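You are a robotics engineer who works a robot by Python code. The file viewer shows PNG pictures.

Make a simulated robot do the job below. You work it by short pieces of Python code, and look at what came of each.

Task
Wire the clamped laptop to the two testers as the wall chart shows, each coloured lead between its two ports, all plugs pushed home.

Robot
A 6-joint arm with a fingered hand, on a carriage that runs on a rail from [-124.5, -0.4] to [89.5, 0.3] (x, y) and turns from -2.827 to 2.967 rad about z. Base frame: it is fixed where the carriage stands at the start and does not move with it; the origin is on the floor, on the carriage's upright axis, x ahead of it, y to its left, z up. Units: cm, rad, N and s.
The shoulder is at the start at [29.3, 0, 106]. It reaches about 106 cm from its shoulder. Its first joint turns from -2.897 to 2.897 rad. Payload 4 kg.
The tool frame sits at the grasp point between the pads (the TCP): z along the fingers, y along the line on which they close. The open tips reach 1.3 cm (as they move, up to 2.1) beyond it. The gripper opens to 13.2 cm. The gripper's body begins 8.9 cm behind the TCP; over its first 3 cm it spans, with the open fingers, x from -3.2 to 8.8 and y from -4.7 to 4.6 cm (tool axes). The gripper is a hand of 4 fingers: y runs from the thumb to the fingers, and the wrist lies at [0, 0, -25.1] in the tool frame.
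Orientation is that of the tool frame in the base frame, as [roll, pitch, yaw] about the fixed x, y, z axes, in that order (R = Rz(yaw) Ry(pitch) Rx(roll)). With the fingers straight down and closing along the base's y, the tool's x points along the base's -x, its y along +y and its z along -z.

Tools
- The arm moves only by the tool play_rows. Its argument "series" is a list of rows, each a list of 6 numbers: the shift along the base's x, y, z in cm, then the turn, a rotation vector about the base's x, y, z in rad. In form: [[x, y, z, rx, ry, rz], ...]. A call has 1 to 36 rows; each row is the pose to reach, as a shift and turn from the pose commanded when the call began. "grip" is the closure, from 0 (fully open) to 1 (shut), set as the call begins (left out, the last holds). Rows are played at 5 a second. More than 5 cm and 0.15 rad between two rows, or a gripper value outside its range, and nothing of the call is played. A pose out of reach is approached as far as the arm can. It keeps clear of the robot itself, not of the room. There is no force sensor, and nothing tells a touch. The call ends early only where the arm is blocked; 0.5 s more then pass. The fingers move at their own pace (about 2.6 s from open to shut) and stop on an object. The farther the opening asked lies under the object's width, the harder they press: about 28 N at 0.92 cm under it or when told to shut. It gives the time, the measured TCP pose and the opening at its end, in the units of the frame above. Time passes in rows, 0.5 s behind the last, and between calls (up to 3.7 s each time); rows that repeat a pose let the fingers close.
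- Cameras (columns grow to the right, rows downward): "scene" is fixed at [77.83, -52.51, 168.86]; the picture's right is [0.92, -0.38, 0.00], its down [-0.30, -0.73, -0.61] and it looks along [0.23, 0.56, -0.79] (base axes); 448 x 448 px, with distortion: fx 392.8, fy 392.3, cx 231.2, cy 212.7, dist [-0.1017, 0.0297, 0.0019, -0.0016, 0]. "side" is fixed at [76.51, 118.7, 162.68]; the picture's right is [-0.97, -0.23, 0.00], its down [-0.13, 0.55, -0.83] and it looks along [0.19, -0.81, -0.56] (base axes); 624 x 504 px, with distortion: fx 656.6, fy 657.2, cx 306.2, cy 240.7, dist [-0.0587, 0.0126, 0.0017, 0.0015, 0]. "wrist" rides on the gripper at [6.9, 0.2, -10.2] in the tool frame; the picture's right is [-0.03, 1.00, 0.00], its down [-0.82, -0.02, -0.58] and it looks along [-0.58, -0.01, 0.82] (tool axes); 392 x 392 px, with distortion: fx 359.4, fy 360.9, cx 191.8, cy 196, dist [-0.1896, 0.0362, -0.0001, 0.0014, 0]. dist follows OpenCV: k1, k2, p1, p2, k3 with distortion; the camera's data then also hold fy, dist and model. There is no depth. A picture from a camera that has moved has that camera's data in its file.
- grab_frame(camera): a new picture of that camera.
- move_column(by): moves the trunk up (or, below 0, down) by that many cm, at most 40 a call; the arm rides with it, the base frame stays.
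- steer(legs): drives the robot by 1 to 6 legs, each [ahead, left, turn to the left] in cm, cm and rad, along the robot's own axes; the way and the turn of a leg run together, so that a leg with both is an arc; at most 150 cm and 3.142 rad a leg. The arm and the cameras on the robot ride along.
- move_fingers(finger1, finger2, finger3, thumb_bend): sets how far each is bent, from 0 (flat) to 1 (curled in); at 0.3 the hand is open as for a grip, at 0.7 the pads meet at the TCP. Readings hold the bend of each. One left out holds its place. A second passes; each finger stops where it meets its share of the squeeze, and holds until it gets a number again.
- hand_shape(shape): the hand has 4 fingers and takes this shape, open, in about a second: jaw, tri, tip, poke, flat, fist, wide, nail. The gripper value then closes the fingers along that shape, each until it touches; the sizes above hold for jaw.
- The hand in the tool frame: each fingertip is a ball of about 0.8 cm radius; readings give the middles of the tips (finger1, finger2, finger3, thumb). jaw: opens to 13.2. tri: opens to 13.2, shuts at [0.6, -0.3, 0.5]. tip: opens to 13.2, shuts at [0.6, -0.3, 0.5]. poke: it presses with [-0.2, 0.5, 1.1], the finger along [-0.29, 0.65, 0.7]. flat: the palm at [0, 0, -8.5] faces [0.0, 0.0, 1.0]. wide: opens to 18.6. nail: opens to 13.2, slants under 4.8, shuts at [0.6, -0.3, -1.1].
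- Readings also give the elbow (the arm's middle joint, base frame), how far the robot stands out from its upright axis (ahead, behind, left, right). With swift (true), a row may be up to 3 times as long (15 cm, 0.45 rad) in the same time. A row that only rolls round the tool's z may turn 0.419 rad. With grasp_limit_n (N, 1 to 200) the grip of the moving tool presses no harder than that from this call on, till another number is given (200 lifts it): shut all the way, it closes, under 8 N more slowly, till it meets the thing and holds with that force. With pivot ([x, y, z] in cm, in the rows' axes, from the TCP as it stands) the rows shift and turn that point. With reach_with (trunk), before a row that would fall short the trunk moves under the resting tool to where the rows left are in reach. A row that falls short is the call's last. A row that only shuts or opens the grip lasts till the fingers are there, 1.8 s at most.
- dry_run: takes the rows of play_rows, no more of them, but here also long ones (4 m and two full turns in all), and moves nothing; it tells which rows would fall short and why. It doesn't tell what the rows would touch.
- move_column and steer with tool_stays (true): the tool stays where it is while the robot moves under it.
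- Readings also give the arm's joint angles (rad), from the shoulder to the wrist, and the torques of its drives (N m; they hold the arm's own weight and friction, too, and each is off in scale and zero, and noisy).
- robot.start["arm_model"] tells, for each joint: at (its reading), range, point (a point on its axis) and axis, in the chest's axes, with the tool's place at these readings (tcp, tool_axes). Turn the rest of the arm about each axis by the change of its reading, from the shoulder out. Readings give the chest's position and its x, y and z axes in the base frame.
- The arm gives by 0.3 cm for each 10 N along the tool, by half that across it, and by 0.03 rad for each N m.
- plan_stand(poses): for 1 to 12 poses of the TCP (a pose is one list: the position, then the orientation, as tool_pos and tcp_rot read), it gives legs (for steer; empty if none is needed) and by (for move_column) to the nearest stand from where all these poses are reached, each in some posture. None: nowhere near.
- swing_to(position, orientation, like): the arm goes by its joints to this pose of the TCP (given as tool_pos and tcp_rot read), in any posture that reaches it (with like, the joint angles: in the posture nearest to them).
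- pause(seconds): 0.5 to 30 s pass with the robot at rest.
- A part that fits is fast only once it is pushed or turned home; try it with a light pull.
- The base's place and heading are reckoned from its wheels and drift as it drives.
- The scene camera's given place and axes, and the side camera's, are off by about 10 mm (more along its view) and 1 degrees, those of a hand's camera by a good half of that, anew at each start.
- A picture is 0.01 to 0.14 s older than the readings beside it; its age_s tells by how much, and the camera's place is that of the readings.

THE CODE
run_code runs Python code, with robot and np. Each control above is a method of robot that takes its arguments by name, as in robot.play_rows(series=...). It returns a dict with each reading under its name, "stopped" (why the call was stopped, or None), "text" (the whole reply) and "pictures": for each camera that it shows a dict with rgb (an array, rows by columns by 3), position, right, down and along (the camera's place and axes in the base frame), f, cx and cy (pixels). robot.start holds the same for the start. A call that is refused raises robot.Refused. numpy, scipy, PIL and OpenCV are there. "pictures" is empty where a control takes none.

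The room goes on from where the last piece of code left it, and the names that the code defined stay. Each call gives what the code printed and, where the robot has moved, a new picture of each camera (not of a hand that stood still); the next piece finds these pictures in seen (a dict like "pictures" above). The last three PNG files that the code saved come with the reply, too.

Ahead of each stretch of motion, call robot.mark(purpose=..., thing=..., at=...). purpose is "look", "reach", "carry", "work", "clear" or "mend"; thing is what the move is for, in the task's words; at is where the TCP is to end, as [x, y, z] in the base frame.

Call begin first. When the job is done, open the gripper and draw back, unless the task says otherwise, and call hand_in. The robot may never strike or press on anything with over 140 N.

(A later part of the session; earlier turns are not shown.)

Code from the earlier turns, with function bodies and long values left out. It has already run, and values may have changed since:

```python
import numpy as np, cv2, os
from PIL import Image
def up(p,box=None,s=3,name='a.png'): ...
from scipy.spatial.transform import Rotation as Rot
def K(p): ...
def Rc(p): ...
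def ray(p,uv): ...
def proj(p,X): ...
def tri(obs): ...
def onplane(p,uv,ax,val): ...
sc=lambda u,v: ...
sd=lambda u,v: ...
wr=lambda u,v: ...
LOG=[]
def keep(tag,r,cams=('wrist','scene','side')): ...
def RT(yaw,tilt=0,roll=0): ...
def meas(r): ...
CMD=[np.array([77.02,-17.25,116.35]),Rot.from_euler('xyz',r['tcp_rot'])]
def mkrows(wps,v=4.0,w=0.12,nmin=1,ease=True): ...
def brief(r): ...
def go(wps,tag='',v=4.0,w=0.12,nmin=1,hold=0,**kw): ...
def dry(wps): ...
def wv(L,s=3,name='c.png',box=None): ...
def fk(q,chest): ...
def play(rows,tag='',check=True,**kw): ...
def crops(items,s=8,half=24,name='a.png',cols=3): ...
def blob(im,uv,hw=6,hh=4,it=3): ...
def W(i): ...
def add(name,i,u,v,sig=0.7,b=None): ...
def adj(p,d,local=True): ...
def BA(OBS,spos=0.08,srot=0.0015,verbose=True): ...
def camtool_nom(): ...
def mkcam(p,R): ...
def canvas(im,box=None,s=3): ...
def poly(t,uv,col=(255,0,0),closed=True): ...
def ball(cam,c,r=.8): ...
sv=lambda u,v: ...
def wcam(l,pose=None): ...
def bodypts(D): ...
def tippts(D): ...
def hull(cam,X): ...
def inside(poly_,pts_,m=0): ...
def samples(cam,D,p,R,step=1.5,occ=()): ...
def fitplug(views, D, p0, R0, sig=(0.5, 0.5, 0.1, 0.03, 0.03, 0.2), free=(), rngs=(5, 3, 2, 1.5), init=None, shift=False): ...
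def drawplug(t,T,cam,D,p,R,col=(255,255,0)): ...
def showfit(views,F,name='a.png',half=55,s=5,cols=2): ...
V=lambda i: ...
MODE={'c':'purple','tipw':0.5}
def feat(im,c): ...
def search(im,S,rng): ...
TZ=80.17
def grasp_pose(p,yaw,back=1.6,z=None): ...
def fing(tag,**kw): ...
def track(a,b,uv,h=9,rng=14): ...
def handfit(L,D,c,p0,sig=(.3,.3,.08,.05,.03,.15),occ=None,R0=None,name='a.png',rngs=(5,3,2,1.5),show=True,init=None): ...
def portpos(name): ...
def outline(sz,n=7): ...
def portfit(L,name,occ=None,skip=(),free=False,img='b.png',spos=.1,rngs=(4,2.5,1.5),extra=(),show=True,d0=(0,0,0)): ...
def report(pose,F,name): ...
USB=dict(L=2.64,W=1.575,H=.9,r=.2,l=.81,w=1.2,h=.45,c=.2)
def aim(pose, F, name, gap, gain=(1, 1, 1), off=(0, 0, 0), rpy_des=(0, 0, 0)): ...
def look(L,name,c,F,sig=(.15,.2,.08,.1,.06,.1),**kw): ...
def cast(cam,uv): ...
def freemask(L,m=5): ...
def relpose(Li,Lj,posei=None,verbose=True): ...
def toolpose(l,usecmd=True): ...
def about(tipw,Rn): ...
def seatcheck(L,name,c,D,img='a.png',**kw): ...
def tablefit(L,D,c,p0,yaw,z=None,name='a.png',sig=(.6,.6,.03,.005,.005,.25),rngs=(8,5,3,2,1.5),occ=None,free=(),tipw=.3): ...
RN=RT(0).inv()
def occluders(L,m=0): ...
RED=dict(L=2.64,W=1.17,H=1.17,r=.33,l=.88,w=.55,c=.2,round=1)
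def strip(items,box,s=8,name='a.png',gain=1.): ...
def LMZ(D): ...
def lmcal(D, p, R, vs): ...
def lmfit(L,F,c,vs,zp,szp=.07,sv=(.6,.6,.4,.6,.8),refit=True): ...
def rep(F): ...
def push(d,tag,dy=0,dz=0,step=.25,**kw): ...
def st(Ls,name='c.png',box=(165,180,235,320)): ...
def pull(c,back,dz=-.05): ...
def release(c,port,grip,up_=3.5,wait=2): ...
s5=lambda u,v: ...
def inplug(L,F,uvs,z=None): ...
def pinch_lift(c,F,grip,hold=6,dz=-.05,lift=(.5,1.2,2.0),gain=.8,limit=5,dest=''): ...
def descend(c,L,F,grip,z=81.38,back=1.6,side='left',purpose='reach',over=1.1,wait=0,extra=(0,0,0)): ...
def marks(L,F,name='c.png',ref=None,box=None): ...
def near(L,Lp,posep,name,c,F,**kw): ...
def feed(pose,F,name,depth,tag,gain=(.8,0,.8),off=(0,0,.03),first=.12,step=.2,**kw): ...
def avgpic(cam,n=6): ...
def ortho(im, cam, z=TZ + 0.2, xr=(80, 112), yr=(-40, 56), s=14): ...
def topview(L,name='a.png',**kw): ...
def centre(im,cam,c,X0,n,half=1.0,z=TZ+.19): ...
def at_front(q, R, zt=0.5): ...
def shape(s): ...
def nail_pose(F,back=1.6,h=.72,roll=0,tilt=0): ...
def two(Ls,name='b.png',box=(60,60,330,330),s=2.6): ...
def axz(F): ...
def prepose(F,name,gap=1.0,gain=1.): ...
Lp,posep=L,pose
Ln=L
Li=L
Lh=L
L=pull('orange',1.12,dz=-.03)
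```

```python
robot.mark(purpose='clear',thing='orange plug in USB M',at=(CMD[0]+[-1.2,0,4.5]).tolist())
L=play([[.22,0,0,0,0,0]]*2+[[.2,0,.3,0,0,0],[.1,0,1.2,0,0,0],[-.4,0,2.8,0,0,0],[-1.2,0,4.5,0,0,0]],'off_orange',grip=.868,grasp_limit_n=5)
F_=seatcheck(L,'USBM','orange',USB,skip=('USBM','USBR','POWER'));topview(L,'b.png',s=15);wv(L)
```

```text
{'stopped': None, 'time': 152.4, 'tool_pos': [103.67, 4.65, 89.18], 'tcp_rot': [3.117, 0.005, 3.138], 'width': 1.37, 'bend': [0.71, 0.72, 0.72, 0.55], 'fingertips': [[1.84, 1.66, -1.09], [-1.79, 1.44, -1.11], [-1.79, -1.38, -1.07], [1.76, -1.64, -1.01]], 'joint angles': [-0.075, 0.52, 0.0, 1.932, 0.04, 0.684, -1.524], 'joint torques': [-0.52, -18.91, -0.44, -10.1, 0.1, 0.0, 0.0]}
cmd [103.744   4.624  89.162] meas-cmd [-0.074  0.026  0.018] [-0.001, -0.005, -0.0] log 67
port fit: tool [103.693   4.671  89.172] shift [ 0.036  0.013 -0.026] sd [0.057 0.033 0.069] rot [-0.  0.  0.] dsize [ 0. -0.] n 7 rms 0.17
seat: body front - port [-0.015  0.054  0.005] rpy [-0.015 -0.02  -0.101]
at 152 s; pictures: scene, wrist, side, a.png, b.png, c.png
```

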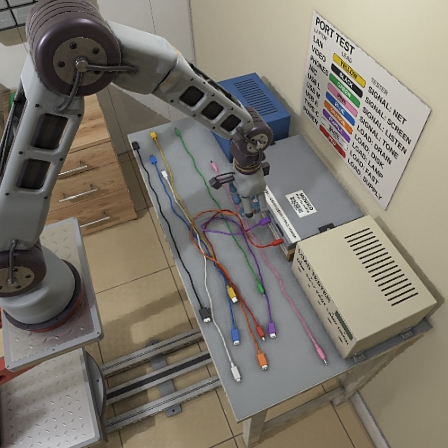

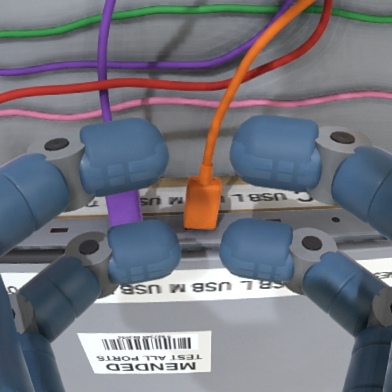

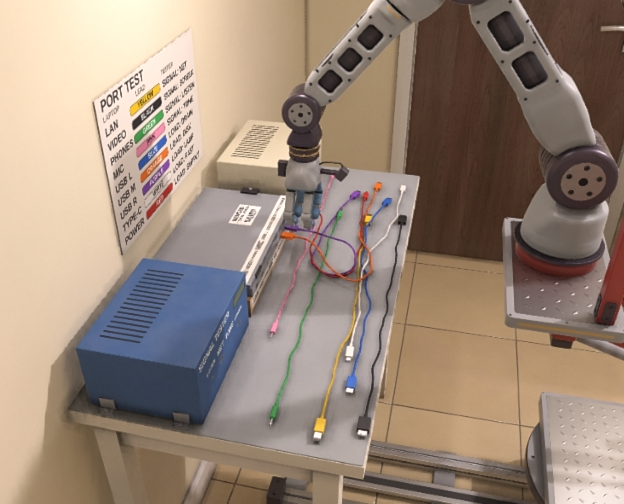

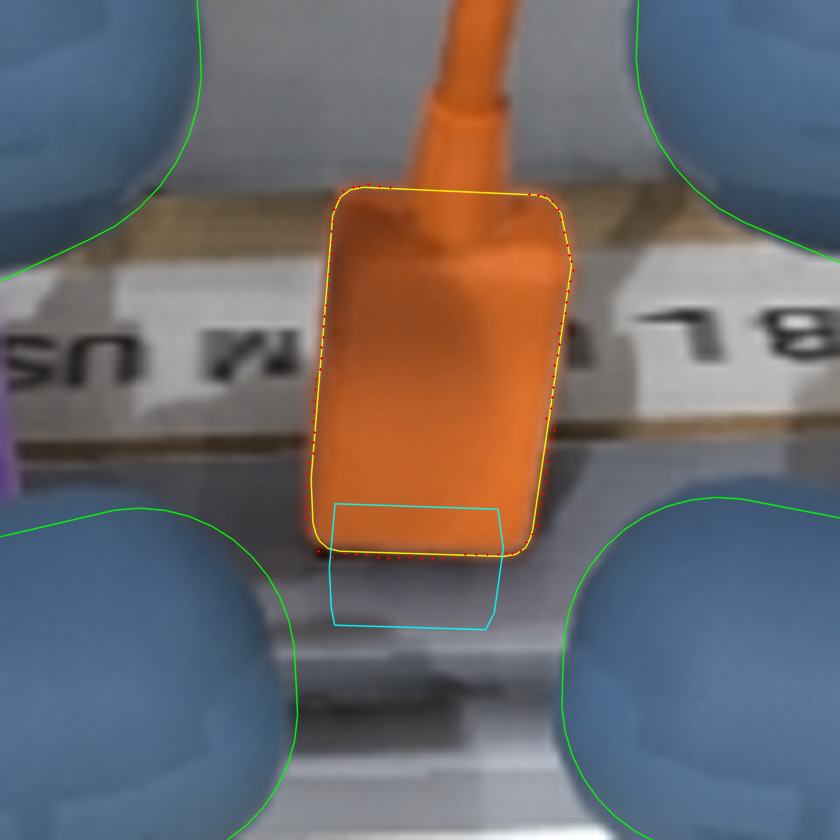

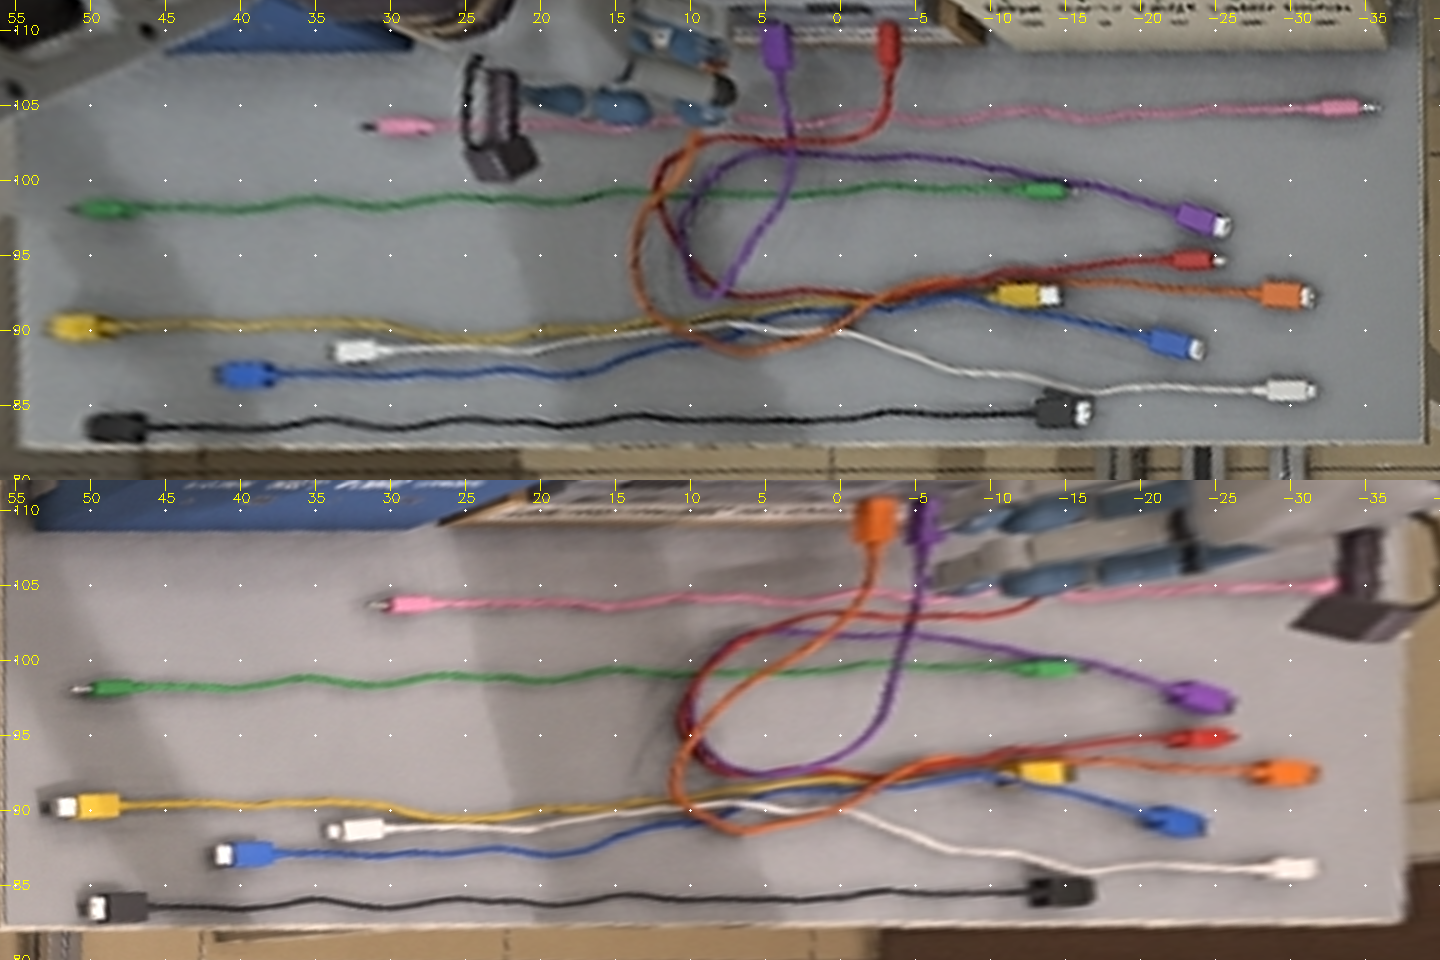

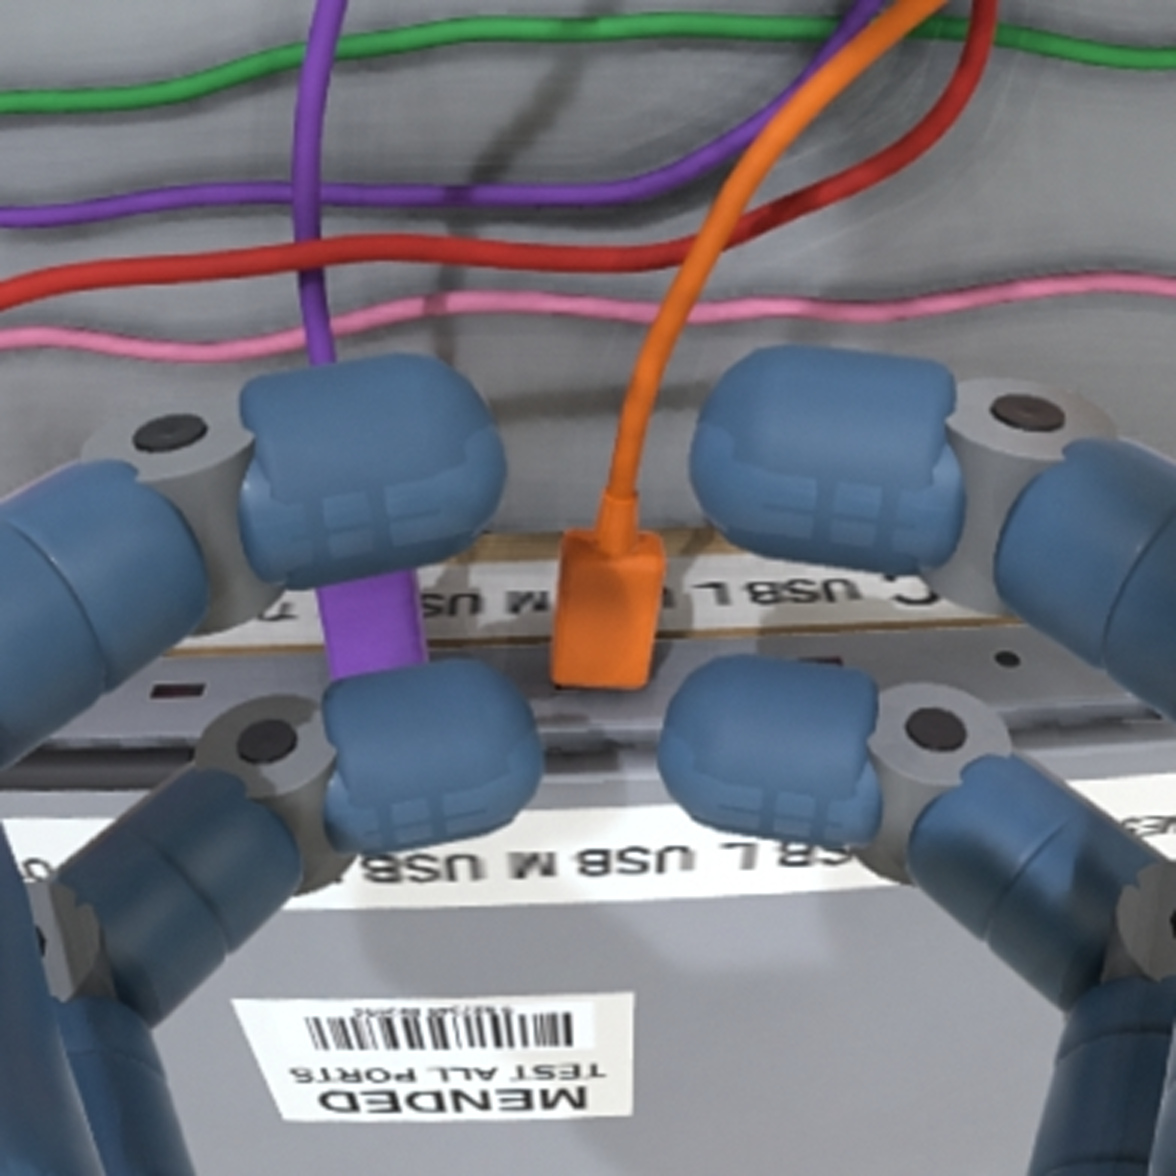

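```python
po=relpose(LOG[62],L,posep);print(po[0],toolpose(L)[0])
MODE['c']='orange';MODE['tipw']=.001
for pz in (po,toolpose(L)):
    vs=[(L['p']['wrist']['rgb'],wcam(None,pz),occluders(L))]
    F_=fitplug(vs,USB,portpos('USBM')[0],Rot.identity(),sig=(.3,.1,.02,.03,.03,.15),rngs=(5,3,2,1.5));print(F_['p']-portpos('USBM')[0],F_['R'].as_euler('xyz'))
for i in (31,41,48,51): print(i,LOG[i]['tag'],LOG[i]['r']['tool_pos'])
F_=seatcheck(LOG[31],'USBR','purple',USB,img='b.png');F_=seatcheck(LOG[41],'POWER','red',RED,img='b.png',skip=('POWER','USBR'))
Image.fromarray(np.hstack([canvas(W(i)['rgb'],b,9)[0] for i,b in((67,(165,160,240,260)),(31,(165,170,240,270)))])).save('a.png')
```

```text
pic move [ 0.448 -0.168  4.362] [-0.009 -0.012 -0.008] | read move [ 0.457 -0.225  4.612] [-0.001 -0.001 -0.008] n 954 rms 1.01
[103.639   4.711  88.907] [103.657   4.659  89.198]
[-0.189  0.054 -0.001] [-0.004 -0.014 -0.099]
[-0.028  0.027  0.005] [-0.015 -0.024 -0.11 ]
31 off_purple [104.37, 1.19, 89.03]
41 off_red [103.89, -5.96, 88.96]
48 pre_orange [103.6, 4.69, 86.27]
51 open_orange [104.75, 4.8, 86.29]
port fit: tool [104.36    1.03   89.083] shift [0. 0. 0.] sd [0.1 0.1 0.1] rot [0. 0. 0.] dsize [0. 0.] n 0 rms 0.00
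seat: body front - port [ 0.115 -0.096  0.003] rpy [ 0.002 -0.008  0.008]
port fit: tool [103.892  -5.93   88.994] shift [0. 0. 0.] sd [0.1 0.1 0.1] rot [0. 0. 0.] dsize [0. 0.] n 0 rms 0.00
seat: body front - port [ 0.142  0.007 -0.003] rpy [ 0.002 -0.016  0.001]
at 152 s; pictures: b.png, a.png
```

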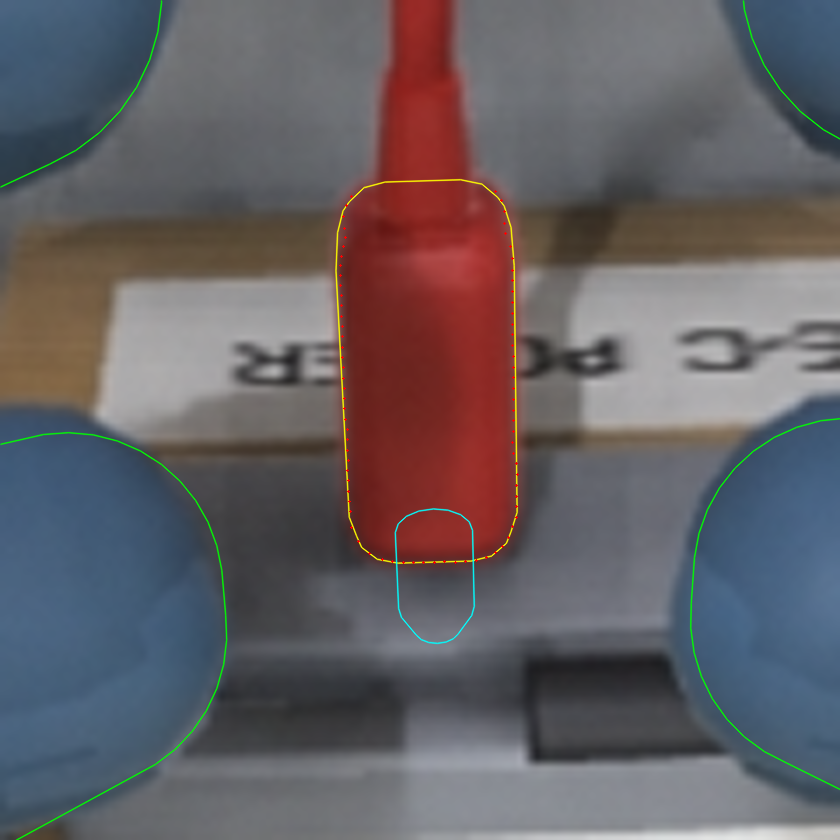

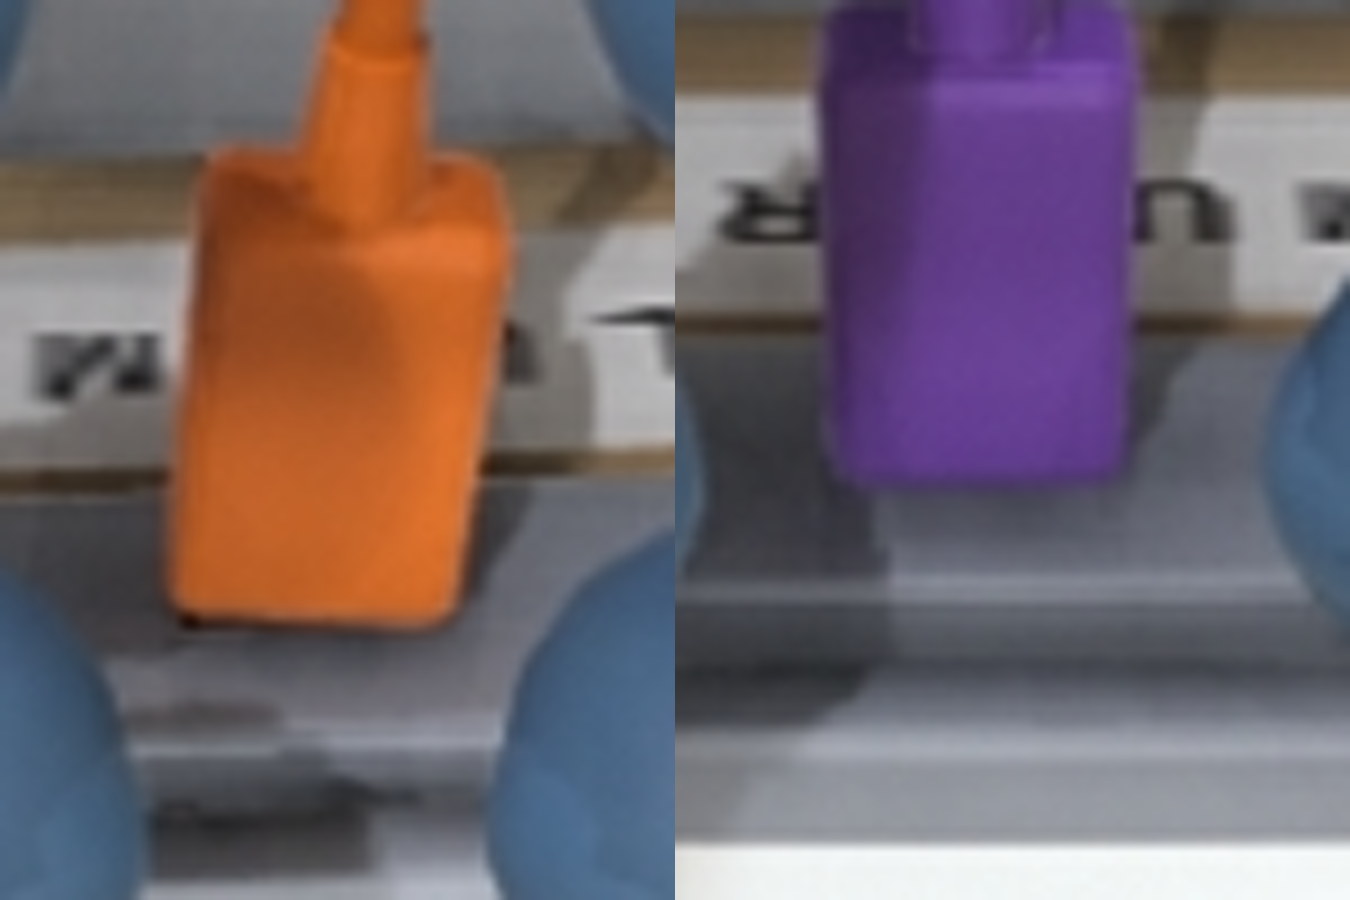

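```python
cam=wcam(LOG[62])
for nm,uv,ax,val in [('wlab lo',(70,745),0,108.8),('wlab hi',(70,851),0,108.8),('lapbot',(470,866),0,108.73),('lid a',(400,1072),2,87.4),('lid b',(400,1163),2,87.4),('wlab lo',(1080,715),0,108.8),('lid a',(800,1063),2,87.4),('lid b',(800,1153),2,87.4)]:
    print(nm,onplane(cam,wr(*uv),ax,val))
def facepic(l,pose=None,x=108.78,yr=(-10,26),zr=(79.5,89.5),s=36):
    cam=wcam(l,pose);ys=np.arange(yr[1],yr[0],-1/s);zs=np.arange(zr[1],zr[0],-1/s);Y,Z=np.meshgrid(ys,zs);X=np.stack([np.full(Y.size,x),Y.ravel(),Z.ravel()],1)
    uv=proj(cam,X);cc=(X-cam['position'])@Rc(cam).T;uv[(np.hypot(cc[:,0],cc[:,1])/cc[:,2]>.95)|(cc[:,2]<0)]=-9;uv=uv.astype(np.float32).reshape(*Y.shape,2)
    t=cv2.remap(l['p']['wrist']['rgb'],uv[...,0],uv[...,1],cv2.INTER_CUBIC)
    for z in range(80,90): v=int((zr[1]-z)*s);cv2.line(t,(0,v),(25,v),(255,255,0),1);cv2.putText(t,str(z),(27,v+4),0,.45,(255,255,0),1)
    for y in range(int(yr[0]),int(yr[1])+1,2): u=int((yr[1]-y)*s);cv2.line(t,(u,0),(u,8),(255,255,0),1);cv2.putText(t,str(y),(u-8,20),0,.45,(255,255,0),1)
    return t
Image.fromarray(np.vstack([facepic(LOG[i]) for i in (2,62,67,51)])).save('a.png')
```

```text
wlab lo [108.8    -4.117  81.52 ]
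wlab hi [108.8    -3.289  83.92 ]
lapbot [108.73    3.014  84.293]
lid a [109.121   2.21   87.4  ]
lid b [111.75    1.862  87.4  ]
wlab lo [108.8    13.427  81.521]
lid a [109.248   7.372  87.4  ]
lid b [111.89    7.721  87.4  ]
at 152 s; pictures: a.png
```

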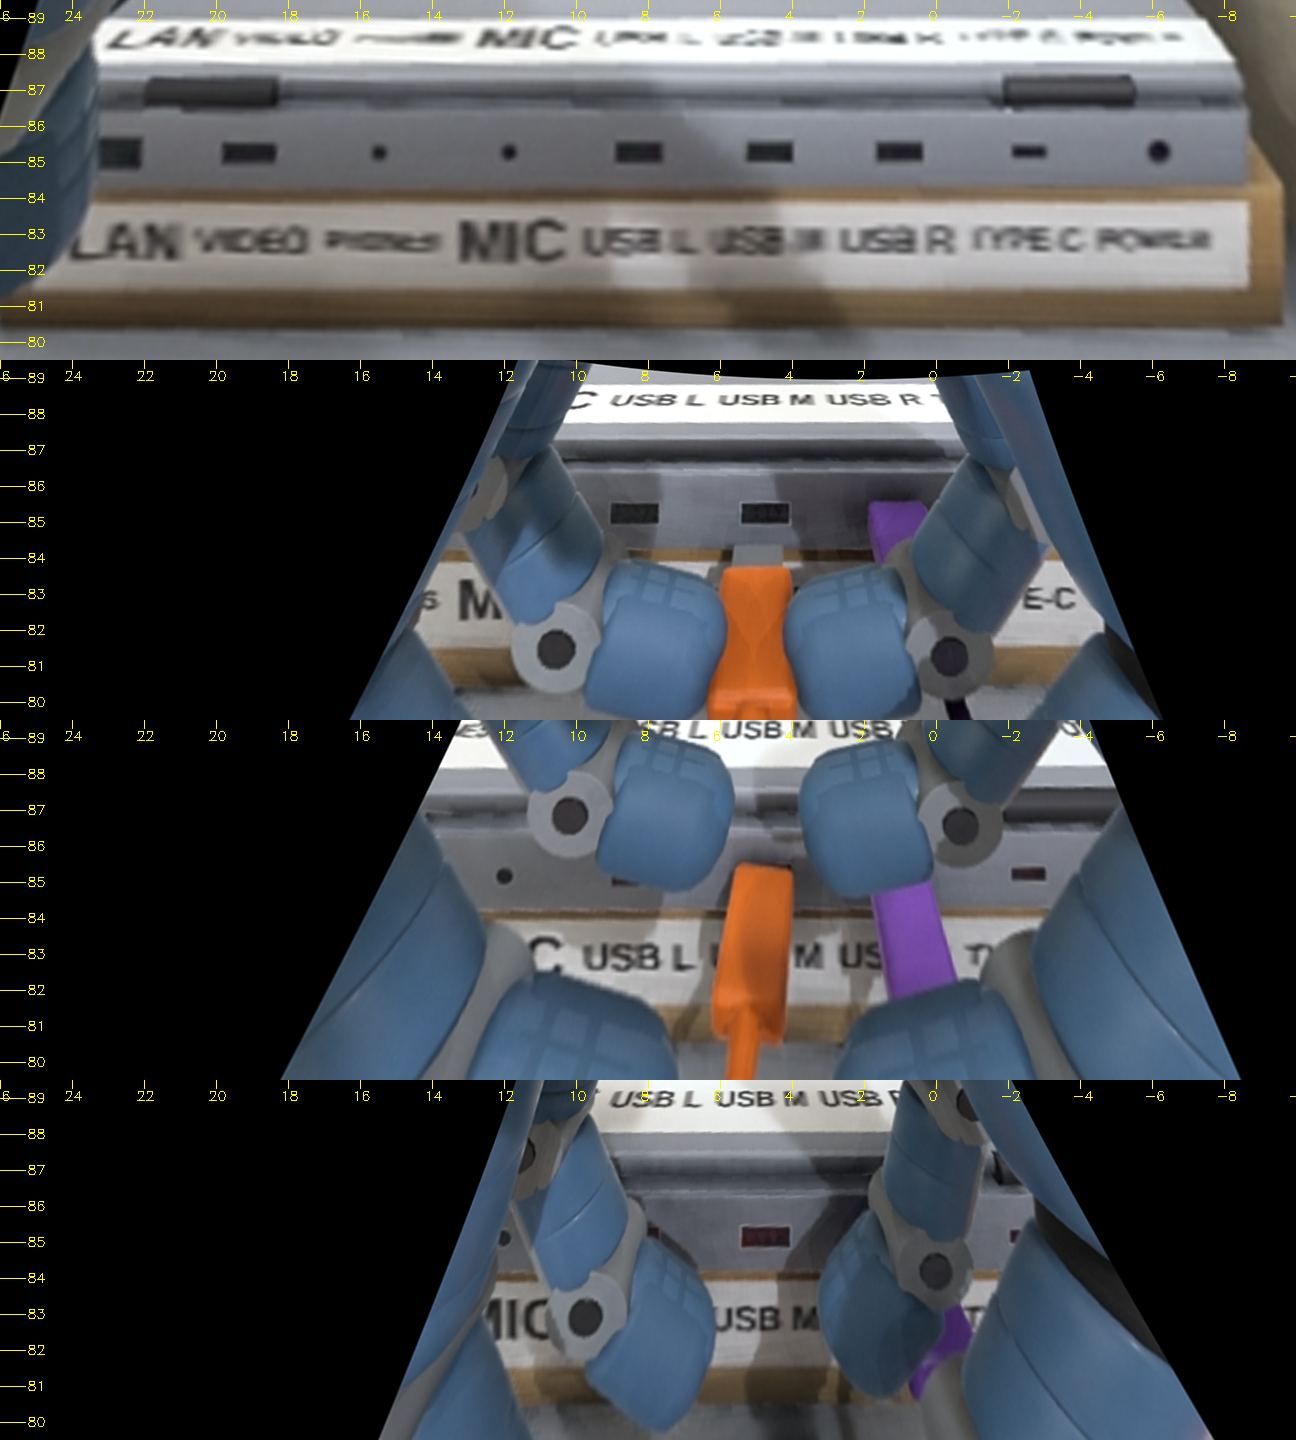

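```python
def faceseat(items,name='a.png',x=108.73,half=2.2,s=110,zr=(83.5,87.2)):
    T=[]
    for i,y0 in items:
        l=LOG[i] if isinstance(i,int) else i;cam=wcam(l);ys=np.arange(y0+half,y0-half,-1/s);zs=np.arange(zr[1],zr[0],-1/s);Y,Z=np.meshgrid(ys,zs)
        uv=proj(cam,np.stack([np.full(Y.size,x),Y.ravel(),Z.ravel()],1)).astype(np.float32).reshape(*Y.shape,2)
        t=np.clip(cv2.remap(l['p']['wrist']['rgb'],uv[...,0],uv[...,1],cv2.INTER_CUBIC)*1.3,0,255).astype(np.uint8)
        for z in np.arange(83.6,87.2,.2): v=int((zr[1]-z)*s);cv2.line(t,(0,v),(12,v),(255,255,0),1);cv2.putText(t,'%.1f'%z,(14,v+4),0,.35,(255,255,0),1)
        th=np.arctan2(x-cam['position'][0],cam['position'][2]-85.6);cv2.putText(t,'%s tan %.2f'%(i if isinstance(i,int) else '',np.tan(th)),(200,14),0,.5,(255,255,0),1);T.append(t[:int((zr[1]-zr[0])*s),:int(2*half*s)])
    while len(T)%3: T.append(T[0]*0)
    Image.fromarray(np.vstack([np.hstack(T[k:k+3]) for k in range(0,len(T),3)])).save(name)
faceseat([(29,1.15),(30,1.15),(31,1.15),(65,4.75),(66,4.75),(67,4.75),(62,1.15),(40,-6.05),(41,-6.05)])
```

```text
at 152 s; pictures: a.png
```

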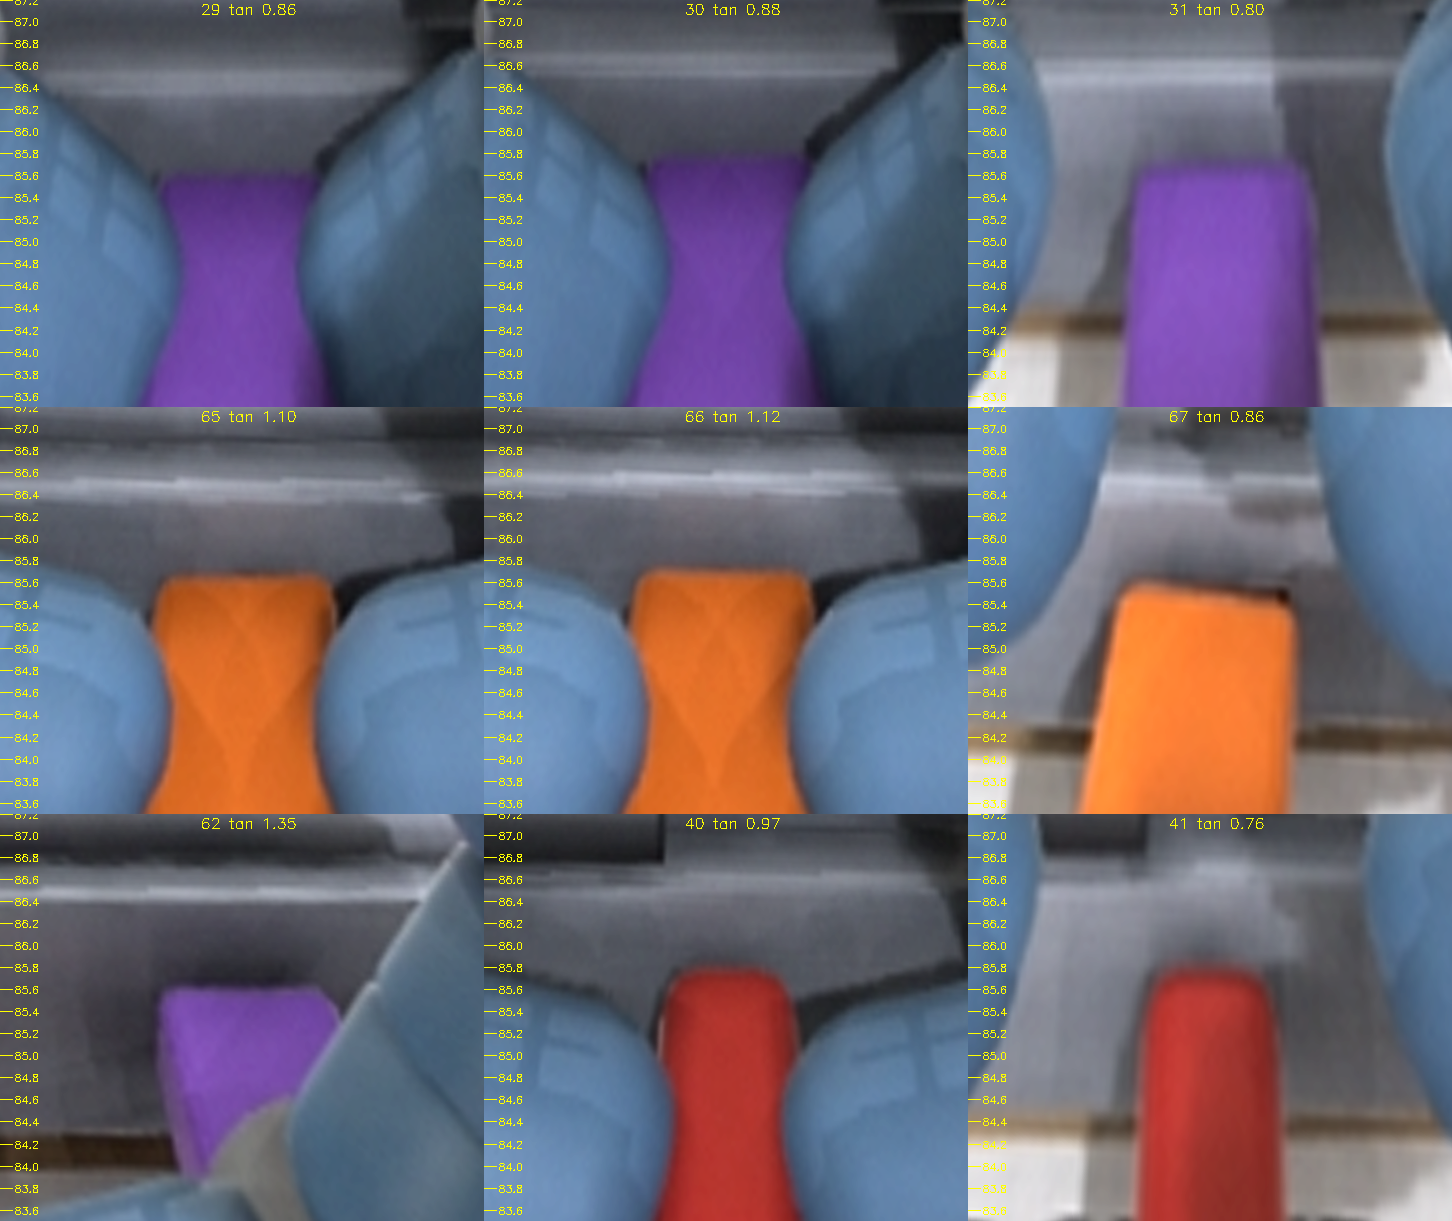

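```python
for i in range(31,len(LOG)):
    cam=wcam(LOG[i])
    for nm,y in (('purple',1.15),('red',-6.05)):
        uv=proj(cam,[108.7,y,85.65])[0];cc=Rc(cam)@(np.array([108.7,y,85.65])-cam['position'])
        if (uv>5).all() and (uv<387).all() and cc[2]>0 and np.hypot(*cc[:2])/cc[2]<.9 and not any(inside(o,uv[None],0)[0] for o in occluders(LOG[i])): print(i,nm,uv)
faceseat([(31,1.15),(36,1.15),(41,1.15),(62,1.15),(63,1.15),(64,1.15),(66,1.15),(67,1.15),(67,-6.05)],half=2.2)
```

```text
31 purple [200.489 222.207]
36 red [202.131 312.769]
37 red [202.111 304.253]
38 red [200.033 293.732]
39 red [200.141 281.465]
40 red [200.182 279.058]
41 purple [341.451 233.336]
41 red [197.399 238.748]
62 purple [109.961 313.785]
at 152 s; pictures: a.png
```

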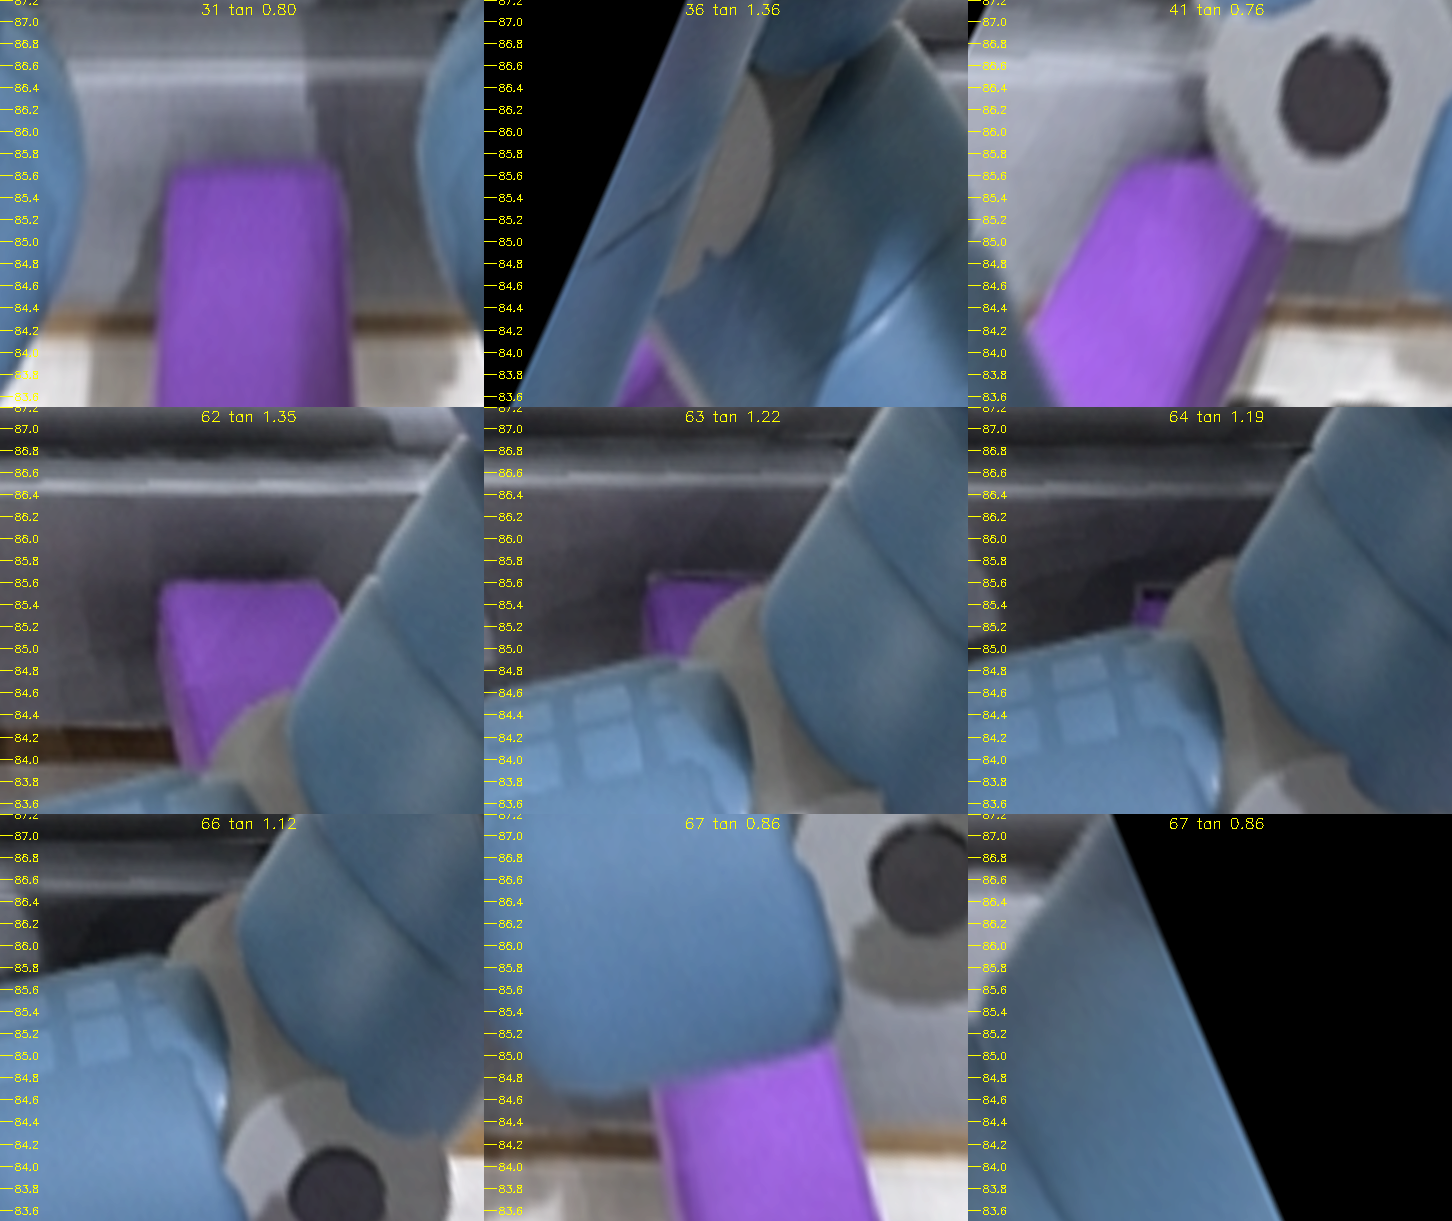

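```python
Fb=dict(p=np.array([87.15,40.59,TZ+.46]),yaw=1.595)
g,R=nail_pose(Fb,back=1.7,h=.96,roll=-.12)
robot.mark(purpose='reach',thing='blue lead, left plug',at=g.tolist())
L=go([([100,11,90],RT(.3)),([91,29,87],RT(1.25,0,-.09)),(g+[0,-.3,2.3],R)],'hover_blue',v=4.0,w=.135,grip=.83,grasp_limit_n=200)
Fb=tablefit(L,USB,'blue',Fb['p'],Fb['yaw'],name='b.png');wv(L)
```

```text
{'stopped': None, 'time': 155.8, 'tool_pos': [87.43, 36.83, 82.47], 'tcp_rot': [-3.025, 0.005, -1.546], 'width': 2.2, 'bend': [0.69, 0.69, 0.69, 0.53], 'fingertips': [[1.82, 1.89, -1.09], [-1.89, 1.9, -1.11], [-1.75, -1.9, -1.03], [1.86, -1.96, -1.02]], 'joint angles': [-0.848, 0.604, 0.0, 2.044, -0.206, 0.417, -2.131], 'joint torques': [-0.17, -19.74, -0.26, -7.23, -0.1, -0.18, 0.09]}
cmd [87.364 36.794 82.358] meas-cmd [0.066 0.036 0.112] [0.005, 0.004, 0.001] log 68
{'L': 2.64, 'W': 1.575, 'H': 0.9, 'r': 0.2, 'l': 0.81, 'w': 1.2, 'h': 0.45, 'c': 0.2} p [87.174 40.607 80.628] rpy [-0.001 -0.001  1.59 ] sd [0.024 0.01  0.027 0.005 0.005 0.006] rms 0.14
at 156 s; pictures: scene, wrist, side, b.png, c.png
```

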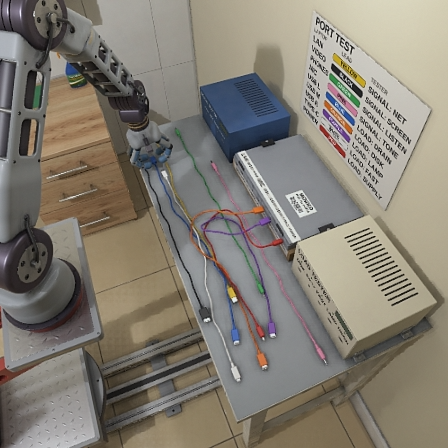

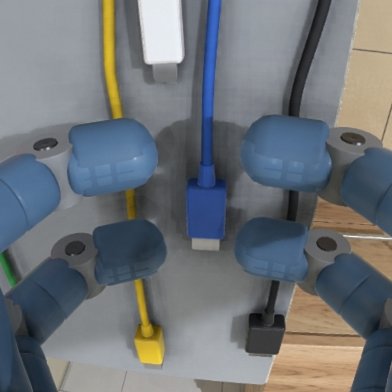

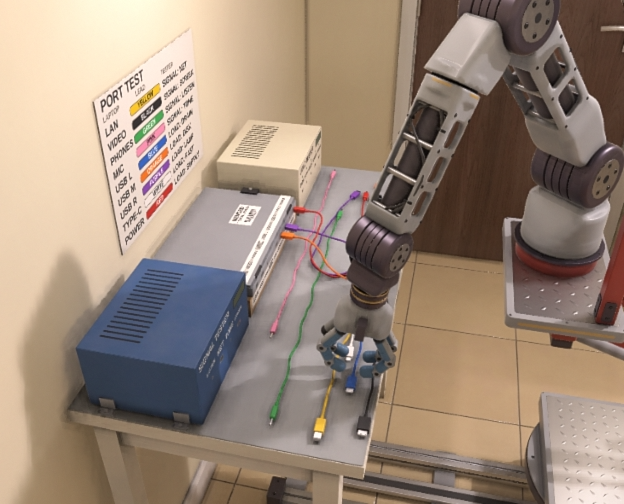

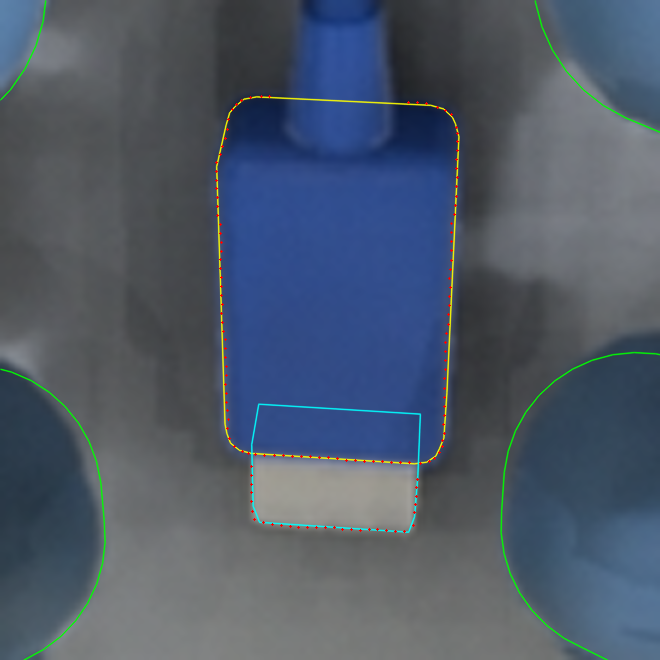

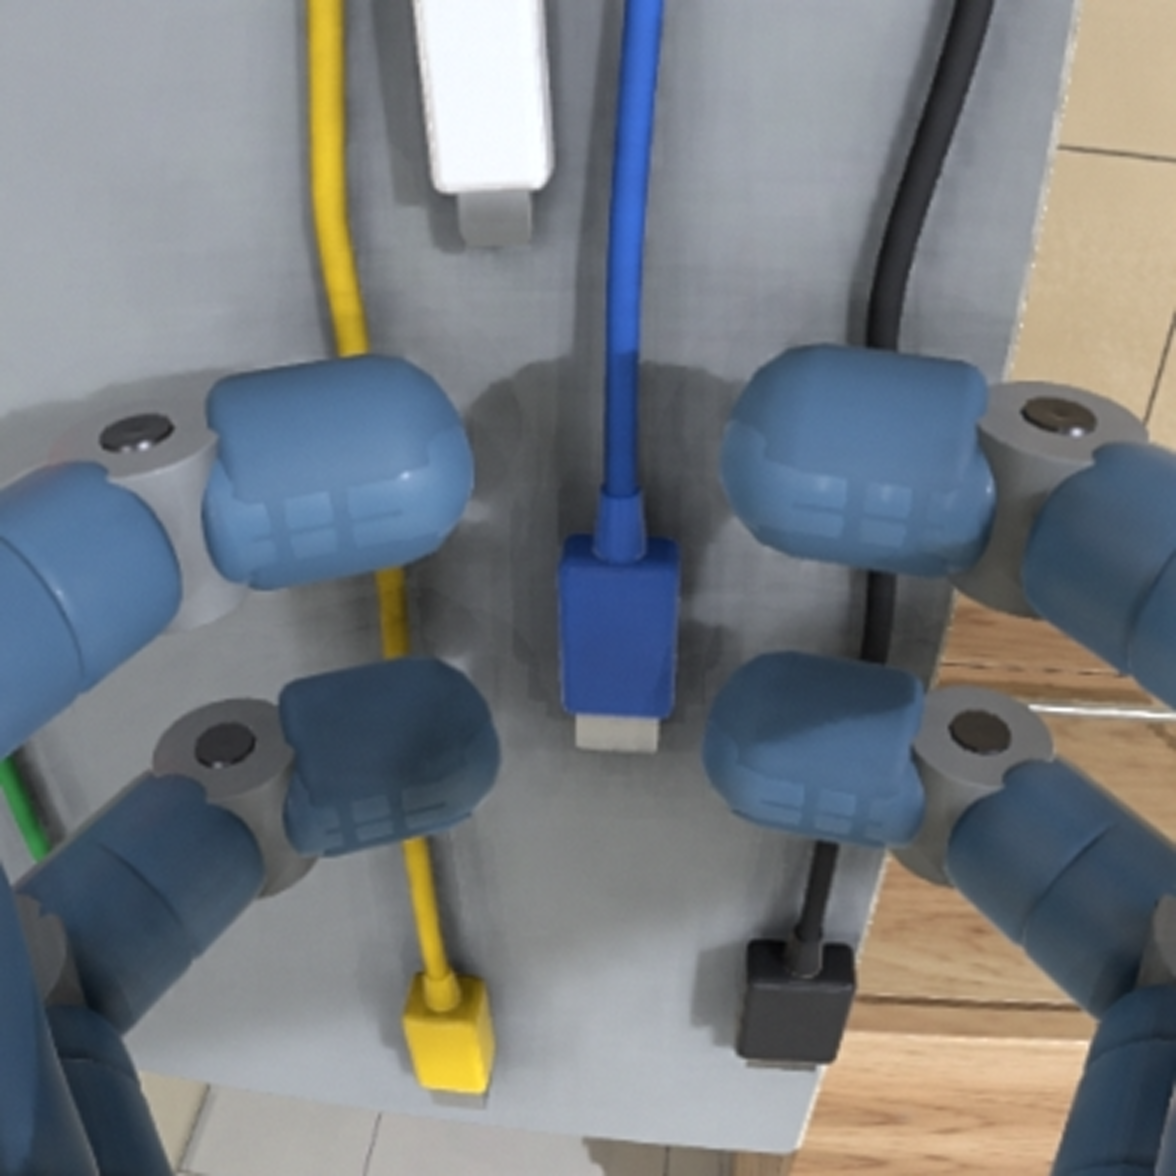

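```python
def pick(c,F,L,D,dest,roll=0,tilt=0,back=1.7,h=.72,yopen=1.9,grip=.962,via=None,lift=(.5,1.3,2.1),wait=6,zt=-1.08,limit=5):
    ycl=D['W']/2+.57
    g,R=nail_pose(F,back=back,h=h+abs(roll)*yopen,roll=roll,tilt=tilt);g=g+R.apply([0,0,-1.08-zt]);e=CMD[0]-toolpose(L)[0];e[2]=0;g=g+.5*e
    La=go((via(g,R) if via else [(g+[0,0,1.0],R)])+[(g+[0,0,-.03],R)],'down_'+c,v=.9)
    robot.mark(purpose='carry',thing='%s lead, plug to %s'%(c,dest),at=(portpos(dest)[0]+[-5.4,0,-.6]).tolist())
    dz=-abs(roll)*(yopen-ycl)-.02
    rows=[[0,0,dz*.3,0,0,0],[0,0,dz*.7,0,0,0]]+[[0,0,dz,0,0,0]]*(wait-2)+[[0,0,q,0,0,0] for q in lift]
    L=play(rows,'lift_'+c,grip=grip,grasp_limit_n=limit);two([La,L]);MODE['tipw']=.3
    F=handfit(L,D,c,[-1.8-back,0,zt+.08+h+abs(roll)*ycl-D['H']/2+.1],sig=(.3,.3,.2,.15,.1,.1),occ=occluders(L),R0=RN*Rot.from_euler('xyz',[-roll,tilt,0]));print('axis z',axz(F));return L,F
L,F=pick('blue',Fb,L,USB,'USBL',roll=-.12)
```

```text
{'stopped': None, 'time': 157.3, 'tool_pos': [87.33, 37.2, 79.98], 'tcp_rot': [-3.025, 0.003, -1.546], 'width': 2.21, 'bend': [0.69, 0.69, 0.69, 0.53], 'fingertips': [[1.82, 1.89, -1.09], [-1.89, 1.9, -1.11], [-1.75, -1.9, -1.03], [1.86, -1.96, -1.02]], 'joint angles': [-0.853, 0.656, 0.0, 2.035, -0.229, 0.379, -2.105], 'joint torques': [-0.17, -19.92, -0.39, -7.16, 0.0, -0.44, 0.04]}
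cmd [87.382 37.071 80.016] meas-cmd [-0.052  0.129 -0.036] [0.003, 0.003, 0.006] log 69
{'stopped': None, 'time': 160.6, 'tool_pos': [87.22, 37.08, 82.17], 'tcp_rot': [-3.025, 0.003, -1.546], 'width': 0.54, 'bend': [0.73, 0.72, 0.71, 0.59], 'fingertips': [[1.82, 1.05, -1.03], [-1.76, 1.22, -0.94], [-1.87, -1.37, -0.98], [1.86, -1.06, -1.14]], 'joint angles': [-0.853, 0.613, 0.0, 2.039, -0.209, 0.417, -2.122], 'joint torques': [0.1, -19.02, -0.35, -8.28, -0.09, -0.11, -0.05]}
cmd [87.382 37.071 82.116] meas-cmd [-0.162  0.009  0.054] [0.003, 0.003, 0.006] log 70
in hand p [-3.448 -0.097 -0.213] rpy(level hand) [ 0.19  -0.018 -0.006] sd [0.105 0.026 0.086 0.027 0.031 0.017] rms 0.19
axis z -0.18286766802548093
at 161 s; pictures: scene, wrist, side, b.png, a.png
```

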